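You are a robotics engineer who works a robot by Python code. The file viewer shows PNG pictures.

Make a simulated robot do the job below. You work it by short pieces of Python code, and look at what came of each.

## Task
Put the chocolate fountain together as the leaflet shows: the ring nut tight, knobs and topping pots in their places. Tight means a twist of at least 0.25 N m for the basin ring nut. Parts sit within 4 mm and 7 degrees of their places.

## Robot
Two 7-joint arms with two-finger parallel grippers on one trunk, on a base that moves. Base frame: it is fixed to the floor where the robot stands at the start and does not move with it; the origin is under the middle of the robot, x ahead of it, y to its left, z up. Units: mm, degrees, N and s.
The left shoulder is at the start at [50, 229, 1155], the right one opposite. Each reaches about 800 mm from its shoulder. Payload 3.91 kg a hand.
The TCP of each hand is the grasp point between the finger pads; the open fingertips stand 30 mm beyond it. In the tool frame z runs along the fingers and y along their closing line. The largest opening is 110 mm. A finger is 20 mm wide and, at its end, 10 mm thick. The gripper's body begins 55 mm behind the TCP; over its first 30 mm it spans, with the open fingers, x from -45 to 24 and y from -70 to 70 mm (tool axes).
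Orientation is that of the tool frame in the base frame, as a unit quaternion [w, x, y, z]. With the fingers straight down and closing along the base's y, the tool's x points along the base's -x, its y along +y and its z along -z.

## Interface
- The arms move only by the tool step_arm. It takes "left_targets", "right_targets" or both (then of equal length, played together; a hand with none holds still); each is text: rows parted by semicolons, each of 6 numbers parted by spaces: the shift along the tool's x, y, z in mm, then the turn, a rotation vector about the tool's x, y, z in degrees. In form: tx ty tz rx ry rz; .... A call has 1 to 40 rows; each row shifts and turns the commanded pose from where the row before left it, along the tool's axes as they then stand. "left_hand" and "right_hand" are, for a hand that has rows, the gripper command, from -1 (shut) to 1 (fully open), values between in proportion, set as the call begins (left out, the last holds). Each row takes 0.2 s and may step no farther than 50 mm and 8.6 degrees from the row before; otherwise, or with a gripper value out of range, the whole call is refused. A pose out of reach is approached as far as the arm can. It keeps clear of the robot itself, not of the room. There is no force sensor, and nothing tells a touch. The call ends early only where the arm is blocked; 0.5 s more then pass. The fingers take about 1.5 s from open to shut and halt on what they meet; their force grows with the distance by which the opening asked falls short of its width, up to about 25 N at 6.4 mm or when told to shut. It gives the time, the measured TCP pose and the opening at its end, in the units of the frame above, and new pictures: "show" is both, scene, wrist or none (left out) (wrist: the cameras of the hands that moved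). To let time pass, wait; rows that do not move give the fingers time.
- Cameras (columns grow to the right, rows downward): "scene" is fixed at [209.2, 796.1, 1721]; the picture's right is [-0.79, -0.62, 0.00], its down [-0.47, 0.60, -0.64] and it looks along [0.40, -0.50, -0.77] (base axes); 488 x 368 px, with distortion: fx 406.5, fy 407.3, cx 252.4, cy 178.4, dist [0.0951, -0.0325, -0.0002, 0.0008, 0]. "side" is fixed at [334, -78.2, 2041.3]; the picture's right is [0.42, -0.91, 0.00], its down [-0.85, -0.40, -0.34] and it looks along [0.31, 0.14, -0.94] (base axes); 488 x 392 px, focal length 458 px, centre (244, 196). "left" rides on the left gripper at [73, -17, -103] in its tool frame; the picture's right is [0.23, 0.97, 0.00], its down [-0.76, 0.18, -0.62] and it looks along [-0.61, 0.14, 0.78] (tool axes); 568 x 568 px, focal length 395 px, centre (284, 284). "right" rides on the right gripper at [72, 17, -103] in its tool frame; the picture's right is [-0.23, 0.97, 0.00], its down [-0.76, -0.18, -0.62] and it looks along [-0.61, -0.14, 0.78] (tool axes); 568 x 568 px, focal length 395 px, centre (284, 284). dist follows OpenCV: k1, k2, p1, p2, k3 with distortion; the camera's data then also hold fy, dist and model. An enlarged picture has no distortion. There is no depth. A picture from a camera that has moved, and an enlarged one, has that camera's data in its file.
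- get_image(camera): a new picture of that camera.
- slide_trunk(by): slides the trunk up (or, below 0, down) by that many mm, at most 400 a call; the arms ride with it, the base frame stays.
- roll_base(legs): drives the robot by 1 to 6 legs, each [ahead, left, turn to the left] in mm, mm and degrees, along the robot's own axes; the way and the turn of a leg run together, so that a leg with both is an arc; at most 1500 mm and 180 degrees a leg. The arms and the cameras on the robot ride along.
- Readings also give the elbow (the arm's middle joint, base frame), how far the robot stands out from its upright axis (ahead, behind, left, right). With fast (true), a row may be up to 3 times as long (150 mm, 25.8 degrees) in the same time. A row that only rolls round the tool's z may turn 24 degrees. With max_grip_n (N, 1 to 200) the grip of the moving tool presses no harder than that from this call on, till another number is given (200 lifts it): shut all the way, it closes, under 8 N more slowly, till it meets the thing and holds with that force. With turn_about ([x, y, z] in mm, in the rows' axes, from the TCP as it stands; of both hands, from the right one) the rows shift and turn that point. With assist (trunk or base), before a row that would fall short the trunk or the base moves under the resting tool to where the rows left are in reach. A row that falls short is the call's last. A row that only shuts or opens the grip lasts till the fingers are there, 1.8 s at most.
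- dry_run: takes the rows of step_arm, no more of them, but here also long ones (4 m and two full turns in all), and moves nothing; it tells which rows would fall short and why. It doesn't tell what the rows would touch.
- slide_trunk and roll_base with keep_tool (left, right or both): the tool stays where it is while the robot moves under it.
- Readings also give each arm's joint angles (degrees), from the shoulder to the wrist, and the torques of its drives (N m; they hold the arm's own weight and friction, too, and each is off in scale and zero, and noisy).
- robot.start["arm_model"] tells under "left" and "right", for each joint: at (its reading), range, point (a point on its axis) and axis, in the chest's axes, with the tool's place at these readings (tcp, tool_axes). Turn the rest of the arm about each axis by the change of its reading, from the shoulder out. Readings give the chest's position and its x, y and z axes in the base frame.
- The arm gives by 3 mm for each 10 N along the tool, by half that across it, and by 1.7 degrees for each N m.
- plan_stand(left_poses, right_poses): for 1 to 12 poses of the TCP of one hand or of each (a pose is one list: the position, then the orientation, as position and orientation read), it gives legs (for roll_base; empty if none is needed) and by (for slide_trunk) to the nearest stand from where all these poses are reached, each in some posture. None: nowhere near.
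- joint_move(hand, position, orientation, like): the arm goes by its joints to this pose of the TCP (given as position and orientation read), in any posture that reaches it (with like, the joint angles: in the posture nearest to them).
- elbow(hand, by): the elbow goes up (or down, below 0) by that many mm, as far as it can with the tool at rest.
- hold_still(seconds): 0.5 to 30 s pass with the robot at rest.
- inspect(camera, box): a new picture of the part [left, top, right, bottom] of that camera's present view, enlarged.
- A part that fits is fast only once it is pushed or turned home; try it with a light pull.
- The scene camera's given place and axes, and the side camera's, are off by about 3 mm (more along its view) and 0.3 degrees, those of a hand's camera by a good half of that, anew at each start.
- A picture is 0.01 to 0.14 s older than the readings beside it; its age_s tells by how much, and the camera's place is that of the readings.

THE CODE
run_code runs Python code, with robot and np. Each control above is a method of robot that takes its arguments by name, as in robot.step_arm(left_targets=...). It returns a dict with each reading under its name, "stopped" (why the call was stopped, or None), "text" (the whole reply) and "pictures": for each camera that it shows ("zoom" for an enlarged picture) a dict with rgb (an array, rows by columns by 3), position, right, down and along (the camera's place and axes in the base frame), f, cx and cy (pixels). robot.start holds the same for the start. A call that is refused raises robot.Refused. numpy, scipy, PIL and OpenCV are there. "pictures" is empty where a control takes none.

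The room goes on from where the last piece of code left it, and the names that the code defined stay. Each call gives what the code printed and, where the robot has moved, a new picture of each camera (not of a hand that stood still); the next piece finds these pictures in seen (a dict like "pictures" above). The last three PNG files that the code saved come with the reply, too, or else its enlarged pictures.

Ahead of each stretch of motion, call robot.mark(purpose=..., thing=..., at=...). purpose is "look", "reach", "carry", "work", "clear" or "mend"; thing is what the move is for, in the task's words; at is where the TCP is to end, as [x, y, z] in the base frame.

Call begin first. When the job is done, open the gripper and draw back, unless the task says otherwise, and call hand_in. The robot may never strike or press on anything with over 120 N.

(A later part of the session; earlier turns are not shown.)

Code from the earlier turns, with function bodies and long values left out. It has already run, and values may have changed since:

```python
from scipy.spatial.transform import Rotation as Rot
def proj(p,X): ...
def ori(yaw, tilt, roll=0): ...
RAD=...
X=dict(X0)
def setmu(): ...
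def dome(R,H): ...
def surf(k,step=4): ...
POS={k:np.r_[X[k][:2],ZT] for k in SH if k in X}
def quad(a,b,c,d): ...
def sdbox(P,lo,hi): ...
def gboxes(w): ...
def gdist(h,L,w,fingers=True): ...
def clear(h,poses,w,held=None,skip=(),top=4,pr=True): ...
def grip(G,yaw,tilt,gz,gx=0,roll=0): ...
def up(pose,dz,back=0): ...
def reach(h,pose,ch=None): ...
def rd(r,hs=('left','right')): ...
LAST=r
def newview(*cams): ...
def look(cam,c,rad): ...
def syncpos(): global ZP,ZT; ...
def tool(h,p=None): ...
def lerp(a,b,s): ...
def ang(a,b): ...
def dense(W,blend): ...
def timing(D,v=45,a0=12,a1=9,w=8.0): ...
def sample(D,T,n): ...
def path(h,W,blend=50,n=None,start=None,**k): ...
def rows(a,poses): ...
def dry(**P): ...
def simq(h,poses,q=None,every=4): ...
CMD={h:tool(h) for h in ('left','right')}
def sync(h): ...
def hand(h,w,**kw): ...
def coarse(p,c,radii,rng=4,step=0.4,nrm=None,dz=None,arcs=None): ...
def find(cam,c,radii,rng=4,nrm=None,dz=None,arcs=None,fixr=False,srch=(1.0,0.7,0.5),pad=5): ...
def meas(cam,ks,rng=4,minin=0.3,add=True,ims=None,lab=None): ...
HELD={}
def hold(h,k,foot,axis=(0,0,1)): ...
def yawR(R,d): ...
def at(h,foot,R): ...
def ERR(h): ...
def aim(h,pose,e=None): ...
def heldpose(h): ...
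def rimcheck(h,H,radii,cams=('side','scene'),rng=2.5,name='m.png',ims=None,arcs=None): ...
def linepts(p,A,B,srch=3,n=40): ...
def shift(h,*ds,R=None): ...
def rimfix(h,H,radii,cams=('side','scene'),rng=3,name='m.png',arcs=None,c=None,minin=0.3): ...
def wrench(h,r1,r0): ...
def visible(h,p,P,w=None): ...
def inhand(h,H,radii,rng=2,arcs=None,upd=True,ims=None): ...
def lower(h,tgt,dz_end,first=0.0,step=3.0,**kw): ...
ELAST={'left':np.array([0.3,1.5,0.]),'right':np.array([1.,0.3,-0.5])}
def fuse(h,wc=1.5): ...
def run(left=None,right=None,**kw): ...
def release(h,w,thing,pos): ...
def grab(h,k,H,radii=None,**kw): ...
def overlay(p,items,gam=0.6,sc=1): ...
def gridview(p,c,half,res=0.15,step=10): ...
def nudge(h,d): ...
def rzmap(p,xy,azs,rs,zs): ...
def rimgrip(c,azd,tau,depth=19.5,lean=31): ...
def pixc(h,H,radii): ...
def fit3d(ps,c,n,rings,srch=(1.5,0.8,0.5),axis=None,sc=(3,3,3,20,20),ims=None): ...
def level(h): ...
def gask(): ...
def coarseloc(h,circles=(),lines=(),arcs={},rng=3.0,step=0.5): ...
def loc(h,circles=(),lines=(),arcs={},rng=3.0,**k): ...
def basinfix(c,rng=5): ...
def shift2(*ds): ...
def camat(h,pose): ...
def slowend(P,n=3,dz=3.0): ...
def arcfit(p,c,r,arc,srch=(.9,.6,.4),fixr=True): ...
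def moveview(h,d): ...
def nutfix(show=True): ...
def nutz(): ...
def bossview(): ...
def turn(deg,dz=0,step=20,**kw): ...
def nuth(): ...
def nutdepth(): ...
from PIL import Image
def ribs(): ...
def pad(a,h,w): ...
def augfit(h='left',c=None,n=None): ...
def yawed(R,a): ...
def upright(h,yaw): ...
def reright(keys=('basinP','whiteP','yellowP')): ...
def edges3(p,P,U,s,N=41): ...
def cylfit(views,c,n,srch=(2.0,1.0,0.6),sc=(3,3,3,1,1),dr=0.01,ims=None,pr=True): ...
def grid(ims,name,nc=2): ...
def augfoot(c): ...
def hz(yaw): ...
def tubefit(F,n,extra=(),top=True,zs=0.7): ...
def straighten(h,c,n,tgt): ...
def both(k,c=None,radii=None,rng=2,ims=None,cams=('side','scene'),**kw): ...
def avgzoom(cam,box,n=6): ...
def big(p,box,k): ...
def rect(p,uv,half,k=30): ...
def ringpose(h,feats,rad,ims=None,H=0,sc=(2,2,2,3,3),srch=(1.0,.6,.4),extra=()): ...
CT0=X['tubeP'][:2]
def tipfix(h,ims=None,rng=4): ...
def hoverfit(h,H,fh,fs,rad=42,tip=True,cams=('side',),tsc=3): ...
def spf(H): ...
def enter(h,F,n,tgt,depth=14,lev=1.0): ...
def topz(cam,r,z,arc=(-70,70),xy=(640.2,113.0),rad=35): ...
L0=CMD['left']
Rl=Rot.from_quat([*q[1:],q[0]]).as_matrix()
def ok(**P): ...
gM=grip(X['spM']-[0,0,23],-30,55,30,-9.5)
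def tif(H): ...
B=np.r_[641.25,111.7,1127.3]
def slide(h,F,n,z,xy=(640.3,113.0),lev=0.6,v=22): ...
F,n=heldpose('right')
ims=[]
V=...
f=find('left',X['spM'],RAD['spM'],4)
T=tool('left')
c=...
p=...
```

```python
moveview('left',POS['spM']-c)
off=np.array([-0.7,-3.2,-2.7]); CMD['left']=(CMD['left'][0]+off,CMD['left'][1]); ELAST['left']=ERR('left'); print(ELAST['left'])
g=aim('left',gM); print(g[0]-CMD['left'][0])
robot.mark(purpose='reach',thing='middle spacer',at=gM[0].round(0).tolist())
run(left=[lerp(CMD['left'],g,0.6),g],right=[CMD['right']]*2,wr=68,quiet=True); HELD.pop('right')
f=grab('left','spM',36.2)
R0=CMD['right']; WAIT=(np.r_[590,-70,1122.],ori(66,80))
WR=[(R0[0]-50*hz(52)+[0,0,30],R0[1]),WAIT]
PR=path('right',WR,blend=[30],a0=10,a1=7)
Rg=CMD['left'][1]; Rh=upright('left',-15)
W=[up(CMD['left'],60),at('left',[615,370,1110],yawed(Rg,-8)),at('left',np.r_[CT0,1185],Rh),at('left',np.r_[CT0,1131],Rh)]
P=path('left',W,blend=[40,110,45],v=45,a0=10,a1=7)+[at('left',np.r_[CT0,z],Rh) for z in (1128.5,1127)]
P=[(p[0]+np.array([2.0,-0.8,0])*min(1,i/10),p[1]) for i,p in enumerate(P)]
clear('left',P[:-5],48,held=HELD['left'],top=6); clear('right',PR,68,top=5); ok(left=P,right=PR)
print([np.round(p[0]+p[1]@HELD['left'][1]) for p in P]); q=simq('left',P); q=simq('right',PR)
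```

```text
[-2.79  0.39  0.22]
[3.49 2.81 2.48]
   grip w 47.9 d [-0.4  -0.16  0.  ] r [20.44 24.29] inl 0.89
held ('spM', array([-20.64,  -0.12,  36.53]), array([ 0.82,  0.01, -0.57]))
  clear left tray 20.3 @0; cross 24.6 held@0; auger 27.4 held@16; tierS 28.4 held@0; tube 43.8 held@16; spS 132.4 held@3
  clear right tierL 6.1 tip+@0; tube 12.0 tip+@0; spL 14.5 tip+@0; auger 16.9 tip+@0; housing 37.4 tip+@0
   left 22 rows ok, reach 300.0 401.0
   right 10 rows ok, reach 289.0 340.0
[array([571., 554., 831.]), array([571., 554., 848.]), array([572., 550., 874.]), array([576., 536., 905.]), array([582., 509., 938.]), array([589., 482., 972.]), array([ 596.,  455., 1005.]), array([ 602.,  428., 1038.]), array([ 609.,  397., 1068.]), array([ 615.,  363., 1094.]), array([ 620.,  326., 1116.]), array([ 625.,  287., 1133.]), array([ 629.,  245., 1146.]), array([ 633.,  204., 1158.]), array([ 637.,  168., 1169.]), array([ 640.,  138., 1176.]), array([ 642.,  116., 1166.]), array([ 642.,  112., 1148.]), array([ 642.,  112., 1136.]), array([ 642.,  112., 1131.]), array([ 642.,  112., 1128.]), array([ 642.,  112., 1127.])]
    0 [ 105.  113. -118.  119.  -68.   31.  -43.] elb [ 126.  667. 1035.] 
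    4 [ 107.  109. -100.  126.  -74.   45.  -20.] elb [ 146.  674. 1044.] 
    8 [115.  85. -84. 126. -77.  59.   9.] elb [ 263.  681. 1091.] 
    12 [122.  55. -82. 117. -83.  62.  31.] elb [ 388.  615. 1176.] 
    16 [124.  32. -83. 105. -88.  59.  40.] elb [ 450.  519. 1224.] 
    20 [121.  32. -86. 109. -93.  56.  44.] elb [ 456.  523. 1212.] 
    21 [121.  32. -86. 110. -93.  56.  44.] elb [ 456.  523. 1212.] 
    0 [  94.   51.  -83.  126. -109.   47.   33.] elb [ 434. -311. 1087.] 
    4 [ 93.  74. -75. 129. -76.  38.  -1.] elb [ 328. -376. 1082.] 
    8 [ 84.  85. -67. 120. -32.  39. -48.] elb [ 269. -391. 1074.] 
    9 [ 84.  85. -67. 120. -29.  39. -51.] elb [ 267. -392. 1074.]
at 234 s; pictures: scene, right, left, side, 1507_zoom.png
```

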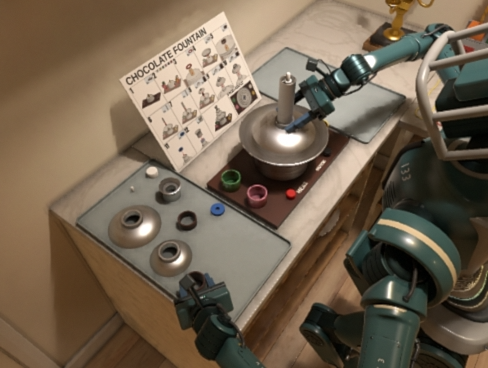

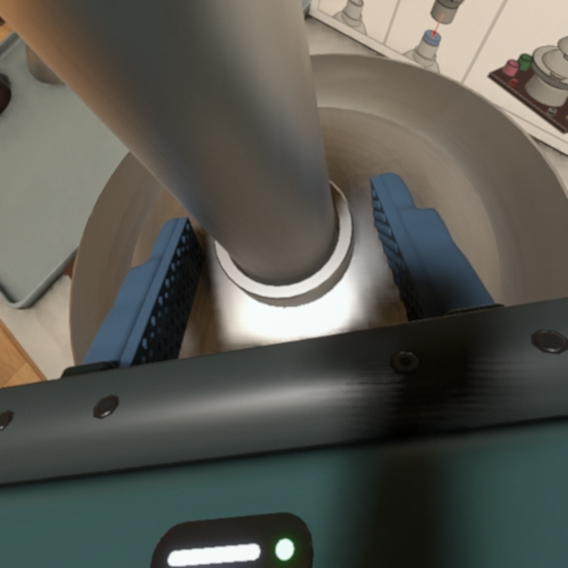

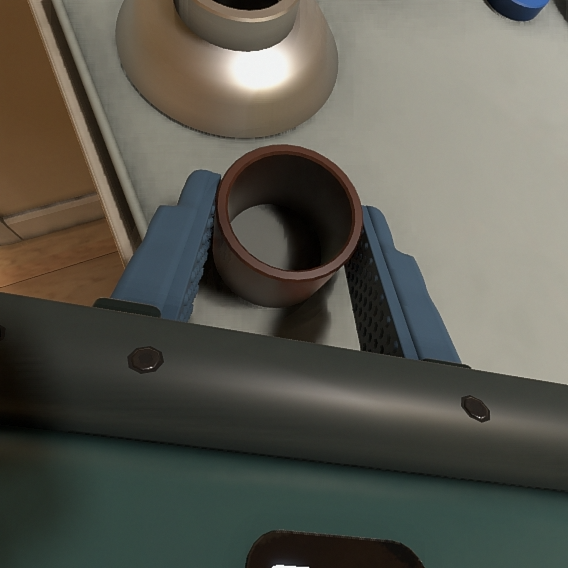

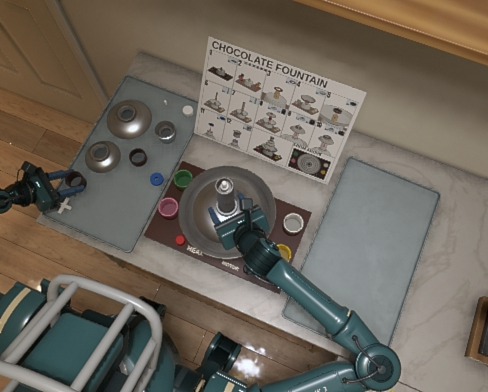

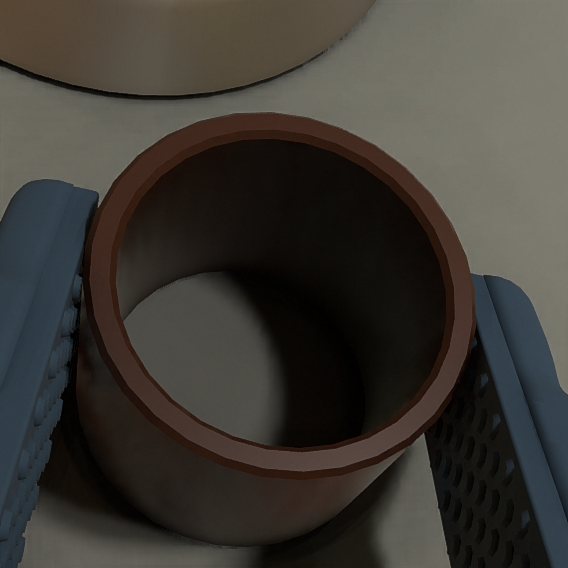

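```python
robot.mark(purpose='carry',thing='middle spacer',at=at('left',np.r_[CT0,996.5],Rh)[0].round(0).tolist())
run(left=P,right=PR)
newview('side','scene')
F,n=heldpose('left'); print('foot by hand pose',F,np.degrees(n[:2]))
F,n=hoverfit('left',37,*spf(37),tsc=1)
p=look('right',F+[0,0,0],45); ims=[]
cylfit([(p,[('sil',20,-60,-8)])],X['tubeP'],[0,0,1],sc=(3,3,.01,.1,.1),srch=(2,1,.5),ims=ims)
cylfit([(p,[('sil',24.5,1,8),('ring',24.5,0.8,(-70,70))])],F,n,sc=(3,3,3,.1,.1),srch=(2,1,.5),ims=ims); grid(ims,'b.png')
```

```text
left n 22 t 238.7 tcp [ 628.8   127.24 1167.12] -cmd [-0.65  1.99  2.36] [-0.37 -0.06  0.31] w 47.9 
   q [121.  33. -86. 110. -93.  55.  44.] elb [454.1, 525.5, 1213.6] chest z 1071.3 tq [9.87, 0.5, 5.3, -3.66, -0.66, -0.71, 0.0]
right n 10 t 238.7 tcp [ 591.66  -70.39 1122.32] -cmd [ 1.66 -0.39  0.32] [ 0.09  0.14 -0.25] w 67.5 
   q [ 80.  86. -63. 120. -30.  39. -50.] elb [265.3, -389.7, 1074.2] chest z 1071.3 tq [6.45, 2.9, 6.21, -0.91, 0.45, -0.79, 0.17]
foot by hand pose [ 641.77  114.07 1129.46] [-0.06  0.37]
   tip: view moved [ 1.27 -0.02  0.  ] r [4.86] 0.83
   cyl [ 643.05  114.04 1128.78] tilt [ 0.23 -0.66] dr -0.00 sd [0.12 0.12 0.2  0.18 0.26] | 32/-0.09/0.17 35/-0.04/0.06 35/0.03/0.05 28/0.03/0.06 23/0.03/0.07
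   in tool moved [-0.55 -0.01  0.4 ] tilt [ 0.3  -1.02]
   cyl [ 643.18  115.4  1128.77] tilt [ 0.24 -0.65] dr -0.00 sd [0.13 0.12 0.3  0.05 0.05] | 16/0.41/0.41 28/0.03/0.07 32/-0.02/0.06 9/0.24/0.24
   along the tip ray -2.14 left over [-0.15  0.14 -0.02]
  foot [ 642.57  114.91 1130.72] tilt [ 0.23 -0.66] err [0.15 2.84 4.3 ]
   cyl [ 640.66  114.43 1122.6 ] tilt [-0.  0.] dr -0.00 sd [0.18 0.67 0.01 0.1  0.09] | 30/-0.02/0.05 26/-0.01/0.02
   cyl [ 643.92  120.06 1128.76] tilt [ 0.23 -0.66] dr -0.00 sd [0.14 0.53 0.21 0.1  0.1 ] | 30/-0.02/0.03 30/-0.02/0.02 35/0.01/0.13
at 239 s; pictures: scene, right, left, side, a.png, b.png
```

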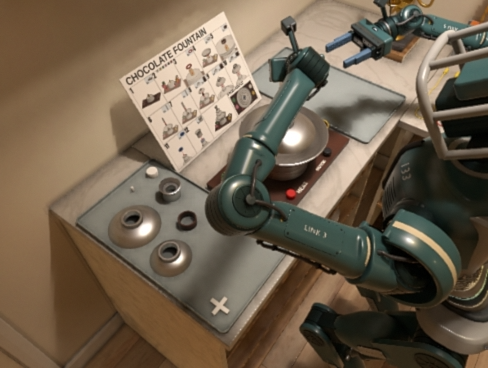

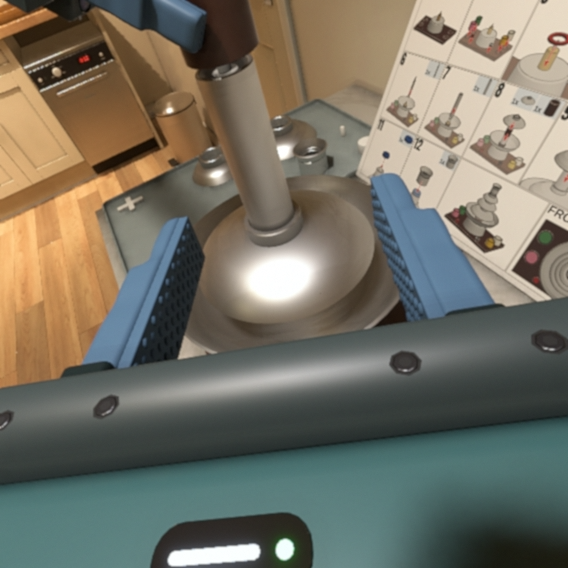

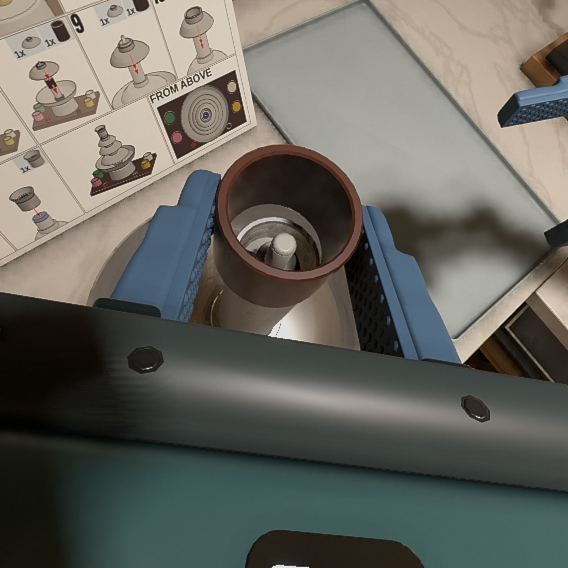

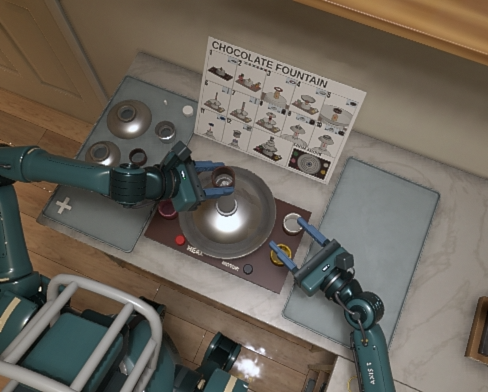

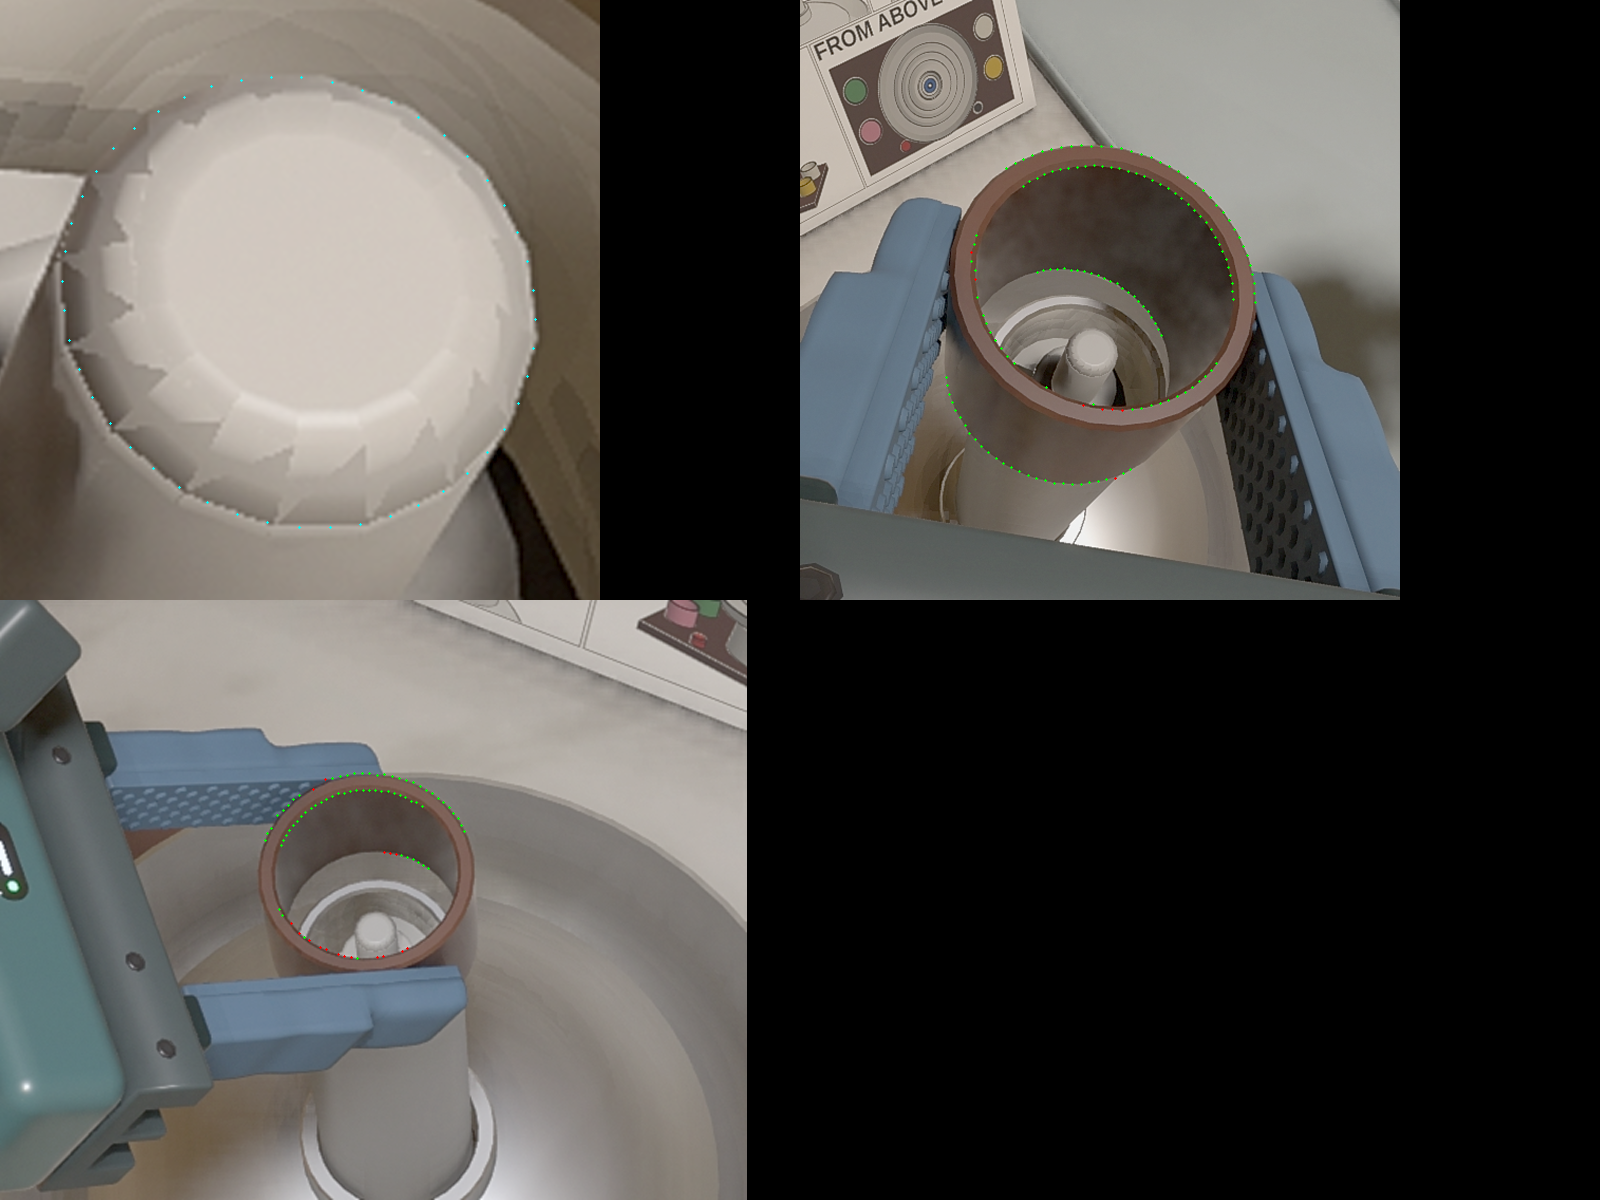

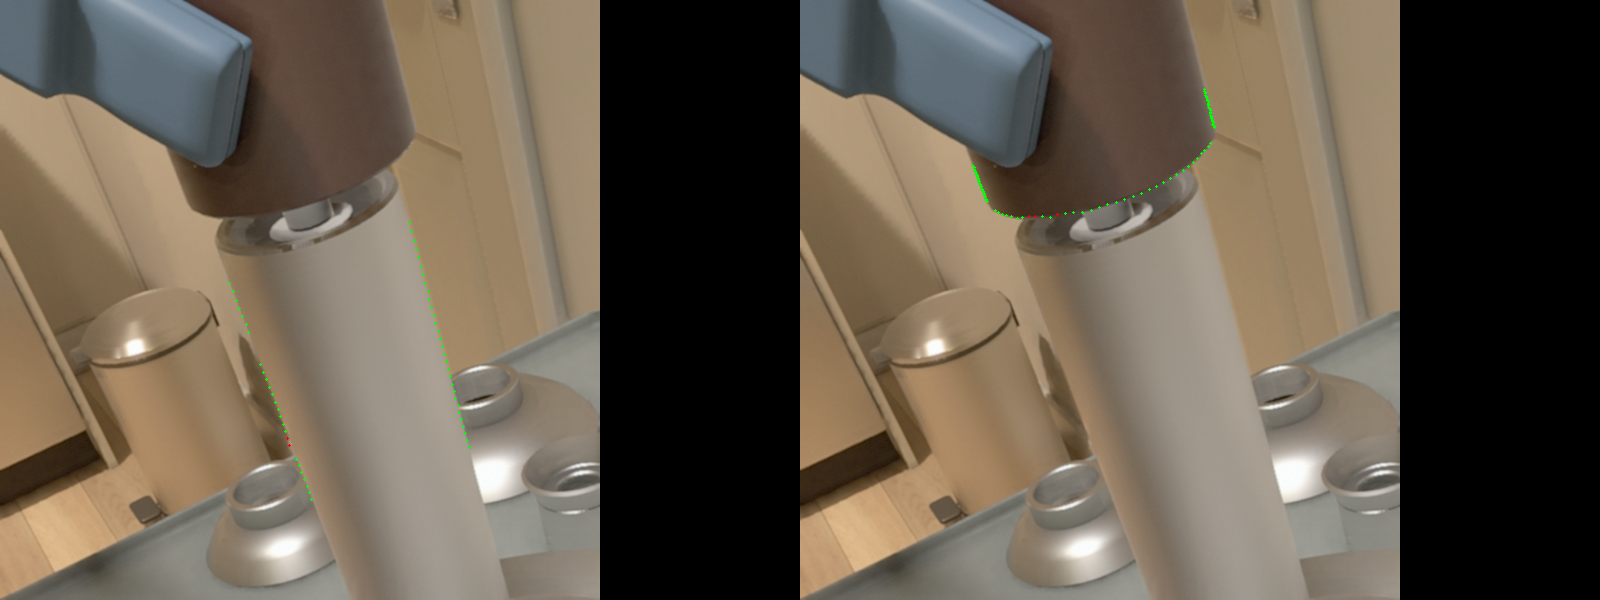

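```python
g20=grip(X['spM']-[0,0,23],-20,55,30,-9.5)
old=path('left',[(L0[0]-55*hz(-45)+[0,0,32],L0[1]),(np.r_[560,330,1020.],ori(-36,55)),up(g20,70),up(g20,2)],blend=[25,80,45],a0=11,a1=4,n=20,start=L0)
print('row 7',old[6][0])
def M(p): m=np.eye(4); m[:3,:3]=p[1]; m[:3,3]=p[0]; return m
inv=np.linalg.inv
T1=M(old[6])@inv(M((np.array([564.3,320.8,1017.0]),Rl)))@M(gM); print('at the spacer: true - assumed',T1[:3,3]-gM[0],'-> err there',np.array([-2.75,-2.2,-2.2])-(T1[:3,3]-gM[0]))
T2=T1@inv(M((gM[0]+off,gM[1])))@M(CMD['left']); new=(T2[:3,3].copy(),Rot.from_matrix(T2[:3,:3]).as_matrix())
T=tool('left'); print('now',new[0]-CMD['left'][0],'err',T[0]-new[0],np.degrees(Rot.from_matrix(T[1]@new[1].T).as_rotvec()))
```

```text
row 7 [ 564.18  316.95 1012.71]
at the spacer: true - assumed [-2.1  -4.65 -5.36] -> err there [-0.65  2.45  3.16]
now [ 1.99  0.76 -0.43] err [-1.85  2.08  4.72] [-0.13  0.25 -0.36]
at 239 s; pictures: none, as the robot has not moved
```

```python
CMD['left']=(T[0]-np.array([-2.4,1.1,1.2]),new[1]); ELAST['left']=ERR('left')
F,n=heldpose('left')
rS=enter('left',F,n,X['tubeP'],lev=0.5)
F,n=hoverfit('left',37,spf(37)[0][:4],spf(37)[1][1:3],tsc=1)
def rcheck(F,n,r,h0,h1,name='b.png'):
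    newview('right'); p=look('right',F+[0,0,5],50); ims=[]
    a,na=cylfit([(p,[('sil',20,-60,-8)])],np.r_[CT0,min(F[2],1122.6)],[0,0,1],sc=(3,.3,.01,.5,.5),srch=(2.5,1,.5),ims=ims)
    b,nb=cylfit([(p,[('sil',r,h0,h1)])],F,n,sc=(3,.3,.01,1,1),srch=(2.5,1,.5),ims=ims); grid(ims,name)
    u=np.cross(np.r_[CT0,p['position'][2]]-p['position'],[0,0,1]); u/=np.linalg.norm(u); print('   across the right view: off %.2f tilt %.2f'%((b-a)@u,np.degrees((nb-na)@u)),'mine %.2f %.2f'%((F-X['tubeP'])@u,np.degrees(n@u)))
rcheck(F,n,24.5,1,34)
```

```text
left n 7 t 240.4 tcp [ 627.    125.91 1145.38] -cmd [-2.65  0.57 -0.27] [ 0.41  0.4  -0.32] w 47.9 
   q [120.  33. -88. 113. -98.  54.  48.] elb [456.9, 527.3, 1206.1] chest z 1071.3 tq [9.67, -0.91, 5.37, -2.65, -0.14, -1.02, 0.01]
  force [2.39 2.03 1.17]
   tip: view moved [-0.12 -0.39  0.  ] r [4.92] 0.87
   cyl [ 639.86  112.44 1107.31] tilt [ 0.1  -0.03] dr 0.00 sd [0.14 0.13 0.19 0.23 0.25] | 29/-0.01/0.03 35/-0.05/0.05 34/0.05/0.06 28/0.02/0.05
   in tool moved [ 0.29  0.03 -0.15] tilt [-0.18  0.84]
   cyl [ 639.7   112.19 1107.3 ] tilt [ 0.1  -0.03] dr -0.00 sd [0.14 0.12 0.3  0.05 0.05] | 30/-0.00/0.05 29/0.03/0.12
   along the tip ray 0.39 left over [-0.12 -0.01 -0.04]
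  foot [ 639.89  112.28 1106.94] tilt [ 0.1  -0.03] err [-2.73  0.01 -0.64]
   cyl [ 640.11  113.12 1106.94] tilt [-0.11 -0.11] dr -0.00 sd [0.14 0.28 0.01 0.46 0.21] | 29/-0.04/0.08 27/-0.04/0.04
   cyl [ 639.2   112.32 1106.94] tilt [-0.14  0.09] dr -0.00 sd [0.13 0.28 0.01 0.9  0.43] | 30/-0.01/0.02 22/-0.05/0.18
   across the right view: off -0.69 tilt -0.07 mine -0.20 0.10
at 240 s; pictures: scene, left, side, a.png, b.png
```

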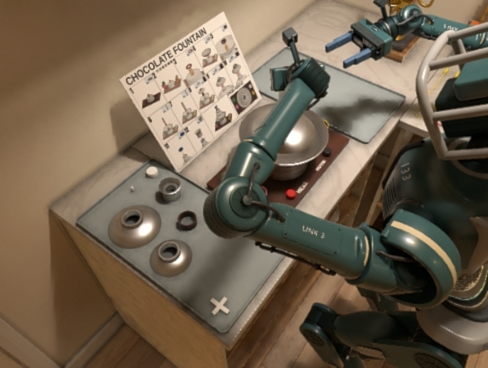

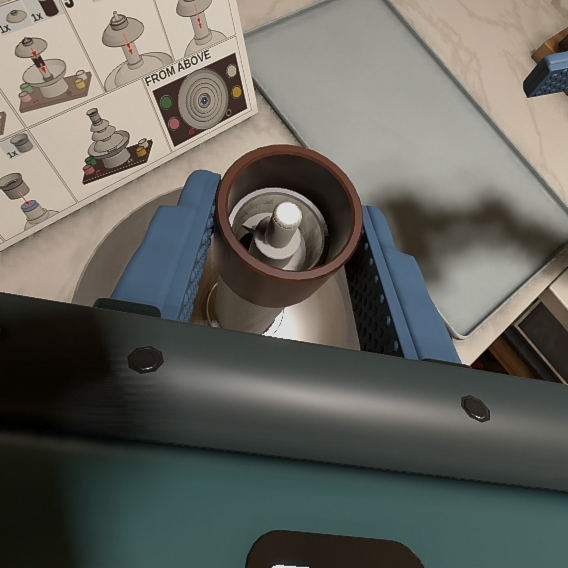

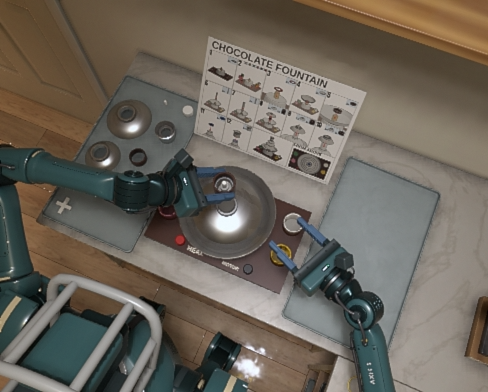

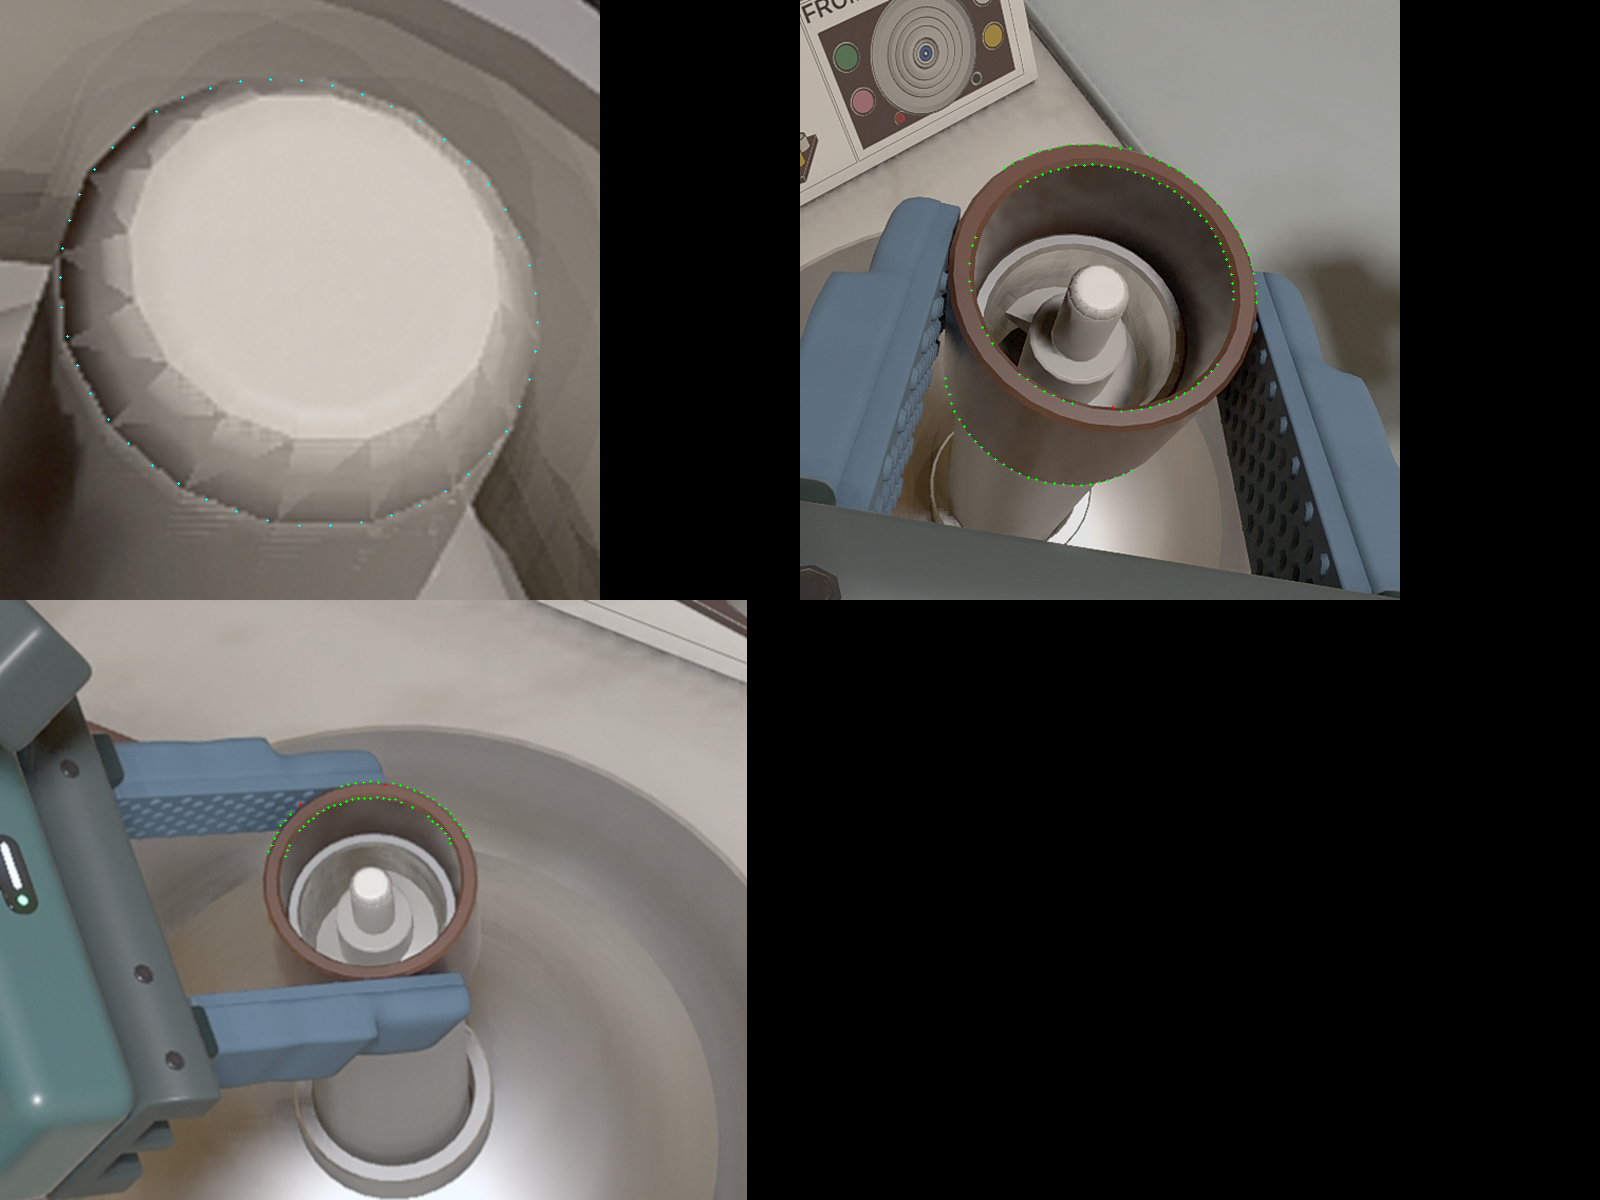

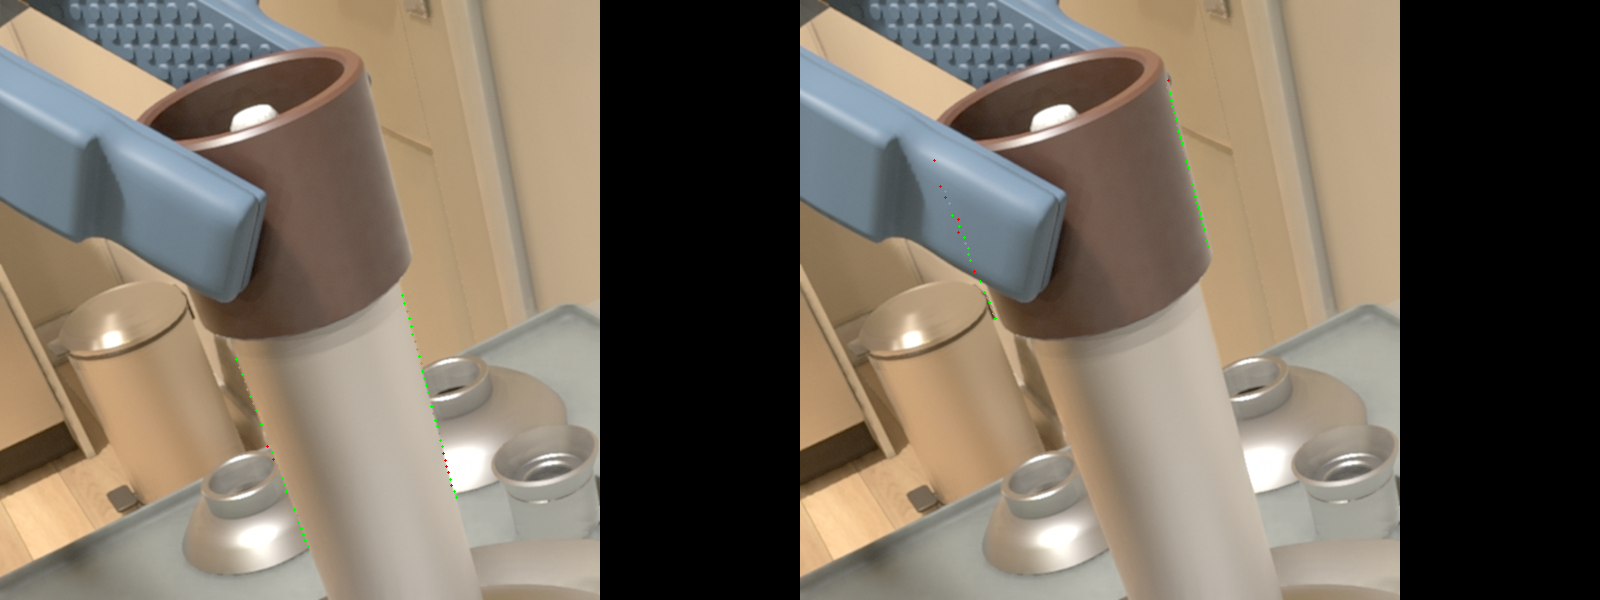

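```python
zc=topz('side',25.2,996.8,(-70,70)); print('collar top',zc)
rS=slide('left',F,n,995.2,xy=(640.45,113.1))
F,n=heldpose('left'); print('foot by hand pose',F,np.degrees(n[:2]))
print(topz('side',23.65,F[2]+37,(-70,70)))
newview('right'); p=look('right',F+[0,0,8],45); Image.fromarray(overlay(p,[],sc=1.4)).save('b.png')
```

```text
collar top (np.float64(25.2), np.float64(996.0), 0.17)
   left 11 rows ok, reach 332.0 367.0
left n 11 t 242.8 tcp [ 627.49  125.87 1036.16] -cmd [-2.67 -0.31  2.27] [ 0.16  0.22 -0.51] w 47.9 
   q [ 109.   35.  -96.  122. -120.   49.   61.] elb [475.6, 533.4, 1157.5] chest z 1071.1 tq [8.31, -0.06, 4.17, -0.99, 0.34, -0.2, -0.03]
  force [ 4.44 -6.35  1.67]
foot by hand pose [640.58 112.56 998.2 ] [-0.14  0.24]
(np.float64(23.65), np.float64(1033.28), 0.12)
at 243 s; pictures: scene, left, side, b.png
```

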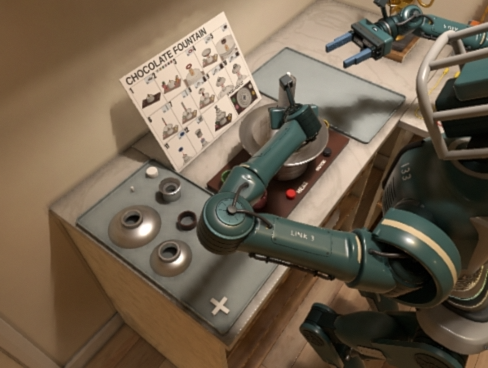

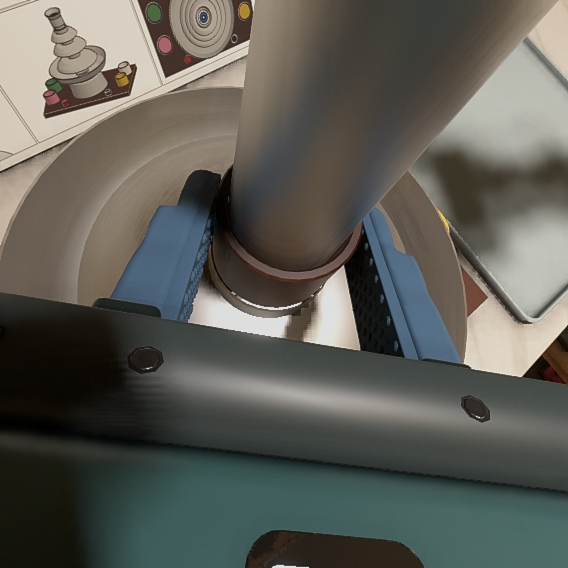

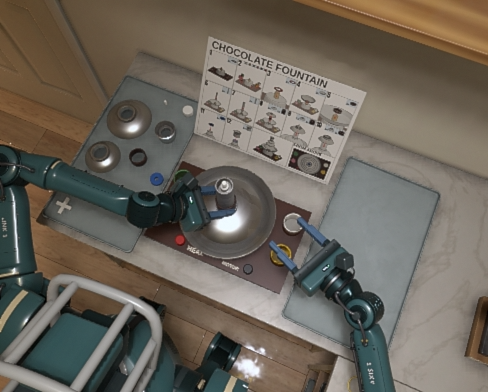

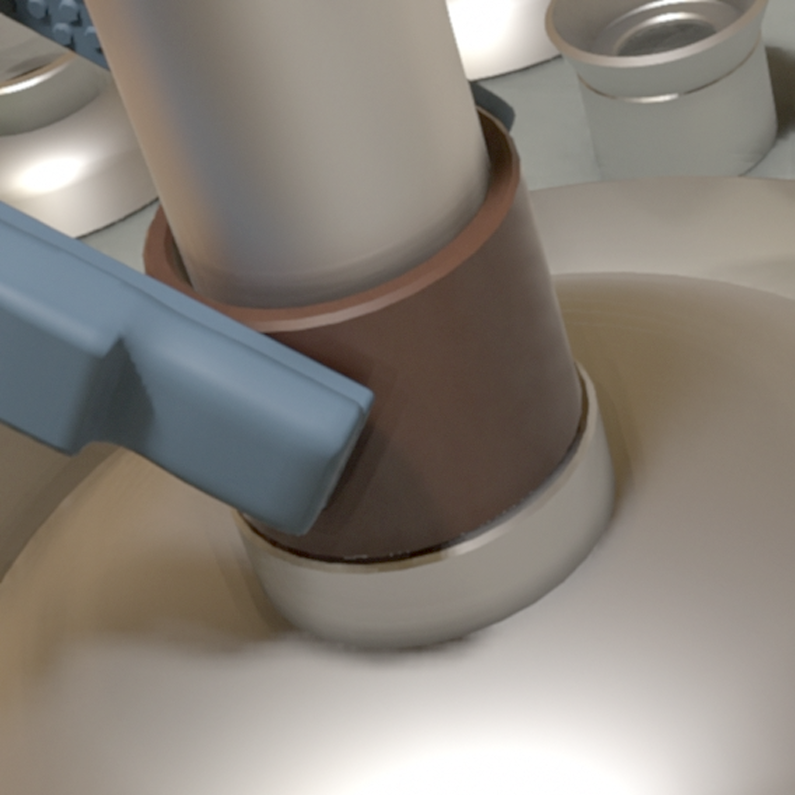

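```python
POS['spM']=np.r_[640.3,113.0,996.3]; POS['tierL'][2]=953.0
ims=[]; c=both('tierM',radii=[21.2,25.3],ims=ims); c2=both('tierS',radii=[21.2,25.3],ims=ims); grid([pad(i,380,380) for i in ims],'m.png',4); print(X['tierM'],X['tierS'])
def goto(h,W,blend,w,skip=(),**k):
    g=W[-1]; P=path(h,W[:-1]+[up(g,2)],blend=blend,**{**dict(a0=11,a1=4),**k})+[g]
    clear(h,P,w,top=6,skip=skip); ok(**{h:P}); return P
for yaw in (-25,-10,5):
    g=grip(X['tierM']-[0,0,10],yaw,55,30,-9.5); print('tierM',yaw,reach('left',g),end=' '); clear('left',[g],68,top=4)
gT=aim('left',grip(X['tierM']-[0,0,10],-10,55,30,-9.5),np.array([-0.8,0.8,-0.3]))
L0=CMD['left']
P=goto('left',[(L0[0]-60*hz(-45)+[0,0,22],L0[1]),(np.r_[690,380,1010.],ori(-25,55)),up(gT,60),gT],[26,80,40],68)
q=simq('left',P)
```

```text
tierM side [812.24 527.54 861.24] [21.41 25.28] 0.68
   tierM scene [812.53 526.6  861.24] [21.23 25.26] 0.71
   tri (array([811.77, 526.96, 862.36]), array([0.02, 0.02]))
   tierS side [671.67 534.72 857.73] [21.37 25.24] 0.78
   tierS scene [671.77 534.17 857.73] [21.24 25.17] 0.91
   tri (array([671.45, 534.37, 858.39]), array([0.03, 0.03]))
[811.8  526.92 861.24] [671.52 534.16 857.73]
tierM -25 495.0   clear left tierM 4.0 tip-@0; tierS 19.0 motor@0; tray 27.5 @0; crown 56.4 tip+@0
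tierM -10 464.0   clear left tierM 4.0 tip+@0; tierS 23.3 motor@0; tray 27.5 @0; spS 48.3 motor@0
tierM 5 446.0   clear left tierM 3.9 tip+@0; tierS 23.2 motor@0; tray 27.5 @0; spS 31.9 motor@0
  clear left tierM 4.0 tip-@19; spM 7.1 tip+@0; tube 11.6 tip+@0; auger 16.0 tip+@0; tierL 17.2 tip+@0; tierS 24.1 motor@19
   left 20 rows ok, reach 283.0 465.0
    0 [ 109.   36.  -96.  123. -120.   49.   61.] elb [ 471.  540. 1156.] 
    4 [ 112.   57.  -97.  131. -114.   48.   52.] elb [ 396.  623. 1137.] 
    8 [ 107.   71. -103.  117. -112.   41.   36.] elb [ 338.  661. 1102.] 
    12 [ 101.   69. -106.   97. -110.   32.   29.] elb [ 350.  657. 1090.] 
    16 [  94.   66. -108.   89. -115.   24.   32.] elb [ 365.  650. 1074.] 
    19 [  92.   66. -108.   89. -118.   22.   34.] elb [ 367.  649. 1069.]
at 243 s; pictures: scene, side, m.png
```

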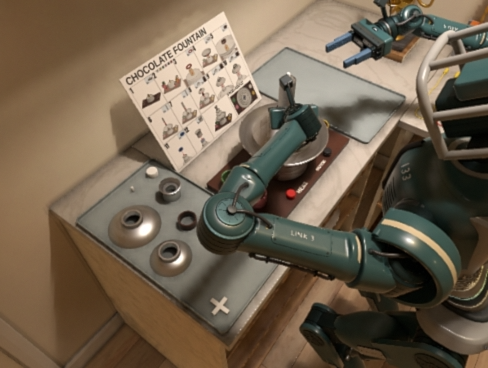

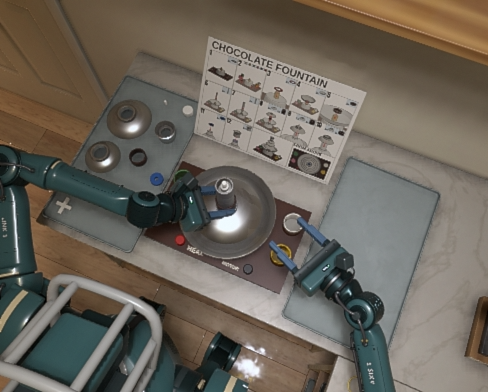

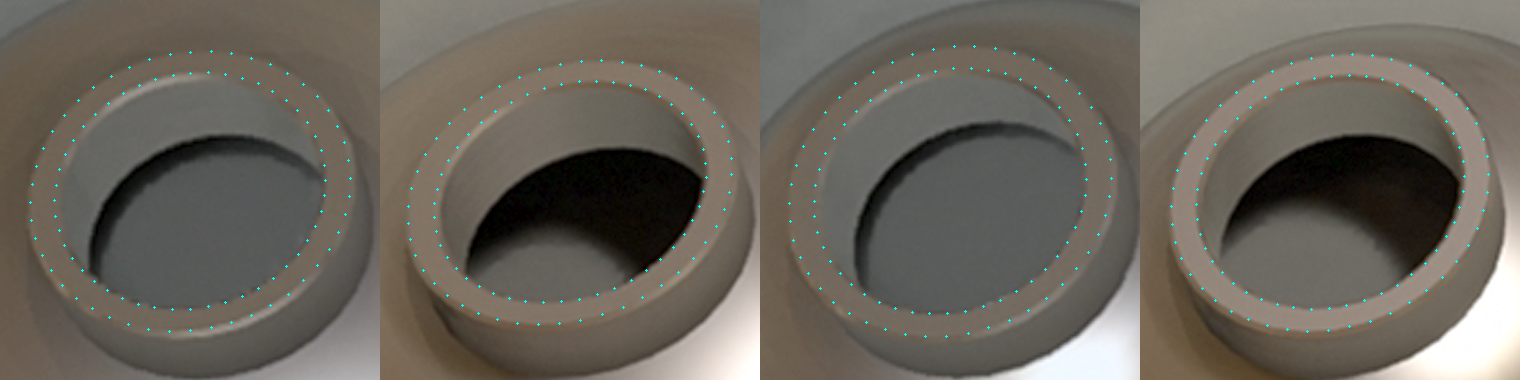

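```python
X['tierM']=np.r_[811.77,526.96,862.3]; X['tierS']=np.r_[671.47,534.35,858.35]; RAD['tierM']=RAD['tierS']=[21.28,25.2]
gT0=grip(X['tierM']-[0,0,10.5],-10,55,30,-9.5); gT=aim('left',gT0,np.array([-0.8,0.8,-0.3]))
P=goto('left',[(L0[0]-60*hz(-45)+[0,0,22],L0[1]),(np.r_[690,380,1010.],ori(-25,55)),up(gT,60),gT],[26,80,40],68)
robot.mark(purpose='clear',thing='middle spacer',at=P[2][0].round(0).tolist())
hand('left',68,quiet=True); HELD.pop('left')
robot.mark(purpose='reach',thing='middle tier',at=gT[0].round(0).tolist())
run(left=P); newview('side','scene')
def atpart(h,k,g0,H,feats,rad=36):
    f=find(h,X[k],RAD[k],4); ims=[]
    c,nn=cylfit([(look(h,X[k]-[0,0,5],rad),feats)],f['c']-[0,0,H],[0,0,1],sc=(2,2,2,.05,.05),srch=(.8,.5,.4),ims=ims); grid(ims,'a.png')
    moveview(h,X[k]-[0,0,H]-c); print('   hand - wanted',tool(h)[0]-g0[0],'in tool',(tool(h)[0]-g0[0])@g0[1],'err',ERR(h))
def tih(H): return [('ring',21.28,H,(-80,80)),('ring',25.2,H,(-80,80)),('ring',25.2,H,(100,260)),('ring',20.5,H-17.7,(130,230))]
atpart('left','tierM',gT0,39,tih(39))
```

```text
clear left tierM 4.6 tip-@19; spM 7.1 tip+@0; tube 11.6 tip+@0; auger 16.0 tip+@0; tierL 17.2 tip+@0; tierS 24.6 motor@19
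   left 20 rows ok, reach 283.0 464.0
left n 20 t 247.8 tcp [791.48 530.07 875.22] -cmd [-2.25  0.59 -1.87] [-0.2   0.31 -0.3 ] w 68.0 
   q [  92.   66. -109.   89. -117.   21.   34.] elb [367.6, 647.1, 1070.1] chest z 1071.9 tq [10.45, 0.23, 6.25, -0.53, -0.24, -0.74, 0.0]
   cyl [811.76 527.3  823.95] tilt [-0.01  0.  ] dr 0.00 sd [0.13 0.08 0.25 0.05 0.05] | 32/-0.07/0.08 39/0.03/0.04 40/0.07/0.09 25/-0.08/0.08
   hand - wanted [-1.44 -0.55 -2.22] in tool [-2.58  0.79  0.19] err [-2.24  0.25 -2.52]
at 248 s; pictures: scene, left, side, a.png
```

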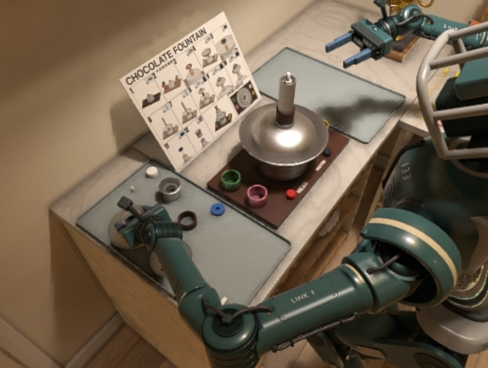

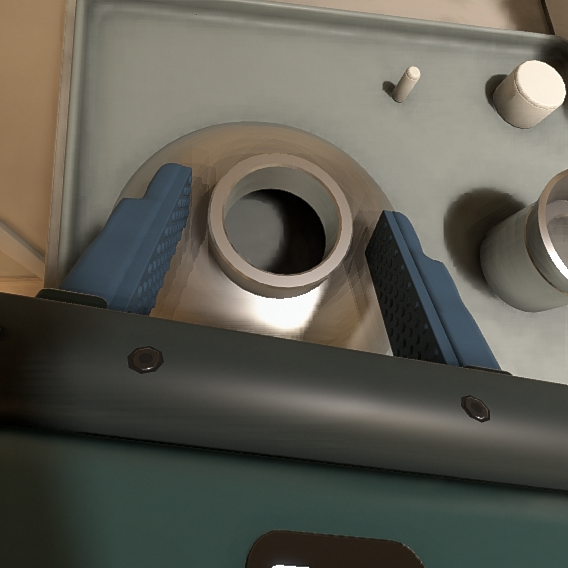

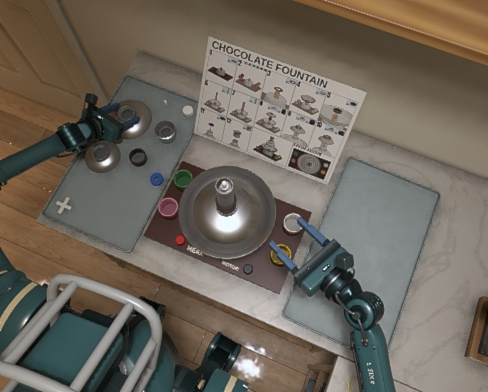

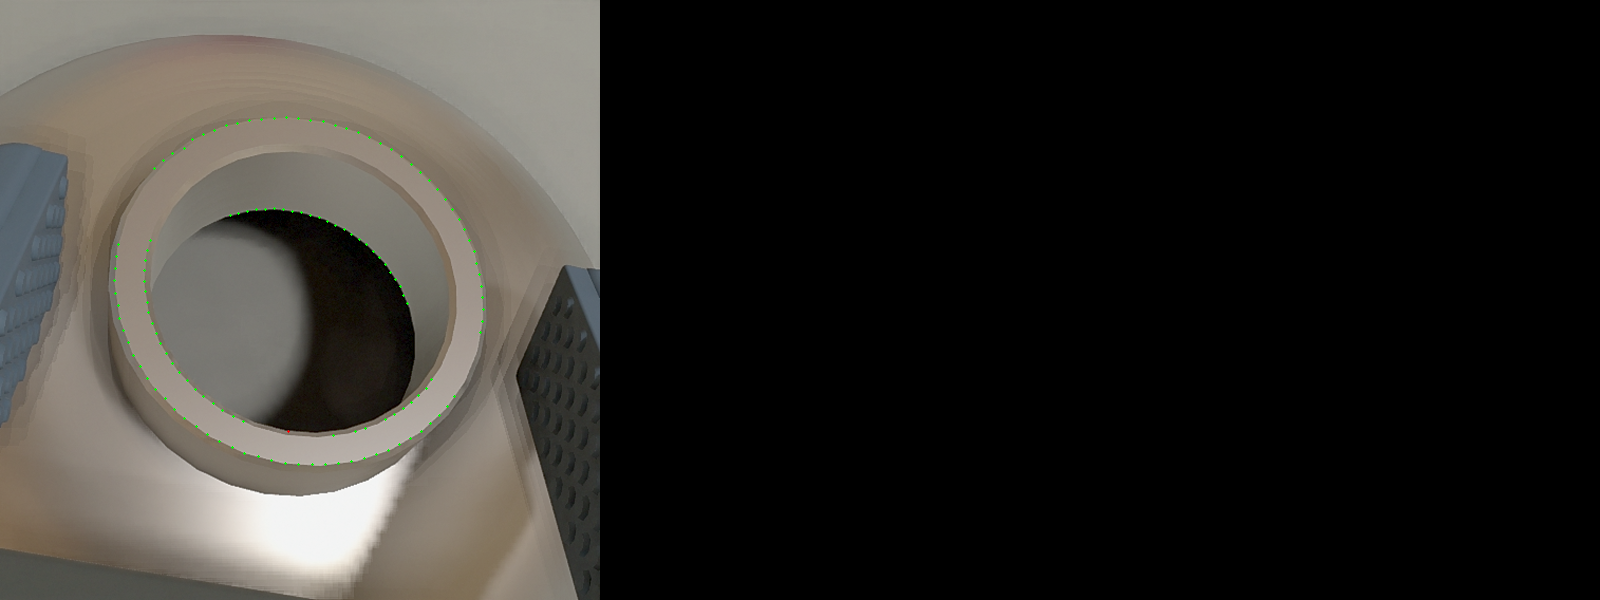

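```python
g=aim('left',up(gT0,-0.5))
run(left=[g,g],wl=0)
def take(h,k,H,feats,rad=36):
    f=find(h,X[k],RAD[k],4); ims=[]
    c,nn=cylfit([(look(h,X[k]-[0,0,5],rad),feats)],f['c']-[0,0,H],[0,0,1],sc=(2,2,2,.05,.05),srch=(.8,.5,.4),ims=ims); grid(ims,'a.png'); hold(h,k,c)
take('left','tierM',39,tih(39))
def carry(k,via,yaw,zh,e=(-2.4,0.6,0.0),w=50,top=1185):
    Rg=CMD['left'][1]; Rh=upright('left',yaw); e=np.array(e)
    W=[up(CMD['left'],60),at('left',via,yawed(Rg,yaw*0.45)),at('left',np.r_[CT0,top]-e,Rh),at('left',np.r_[CT0,zh+4]-e,Rh)]
    P=path('left',W,blend=[40,110,45],v=45,a0=10,a1=7)+[at('left',np.r_[CT0,zh+z]-e,Rh) for z in (1.5,0)]
    clear('left',P[:-6],w,held=HELD['left'],top=6); print([np.round(p[0]+p[1]@HELD['left'][1]) for p in P]); ok(left=P); return P,Rh
print('err',ERR('left'),np.degrees(Rot.from_matrix(tool('left')[1]@CMD['left'][1].T).as_rotvec()))
P,Rh=carry('tierM',[735,350,1140],-35,1122.6+4.5-20.5)
```

```text
left n 2 t 248.8 tcp [793.17 530.86 876.88] -cmd [-2.    0.83 -1.93] [-0.19  0.21 -0.33] w 50.3 
   q [  92.   66. -109.   89. -116.   21.   33.] elb [369.1, 649.8, 1072.1] chest z 1071.9 tq [10.69, -0.12, 6.15, -0.88, -0.27, -0.74, 0.04]
   cyl [811.9  527.31 822.78] tilt [-0.01  0.  ] dr 0.00 sd [0.13 0.08 0.26 0.05 0.05] | 33/-0.06/0.06 40/0.05/0.06 39/0.07/0.12 25/-0.04/0.04
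held ('tierM', array([-33.24,  -0.08,  46.74]), array([ 0.82,  0.  , -0.58]))
err [-2.    0.83 -1.93] [-0.19  0.21 -0.33]
  clear left tierS 26.6 held@0; crown 32.4 held@2; auger 33.0 held@15; tray 38.2 @0; spS 47.3 held@0; tube 48.3 held@13
[array([814., 527., 833.]), array([814., 527., 851.]), array([812., 523., 878.]), array([806., 508., 911.]), array([795., 484., 947.]), array([784., 459., 983.]), array([ 773.,  434., 1019.]), array([ 762.,  409., 1054.]), array([ 750.,  382., 1088.]), array([ 736.,  349., 1116.]), array([ 721.,  313., 1138.]), array([ 705.,  273., 1153.]), array([ 689.,  231., 1162.]), array([ 673.,  190., 1170.]), array([ 658.,  153., 1177.]), array([ 647.,  123., 1171.]), array([ 643.,  113., 1148.]), array([ 643.,  112., 1129.]), array([ 643.,  112., 1116.]), array([ 643.,  112., 1111.]), array([ 643.,  112., 1108.]), array([ 643.,  112., 1107.])]
   left 22 rows ok, reach 381.0 464.0
at 249 s; pictures: scene, left, side, a.png
```

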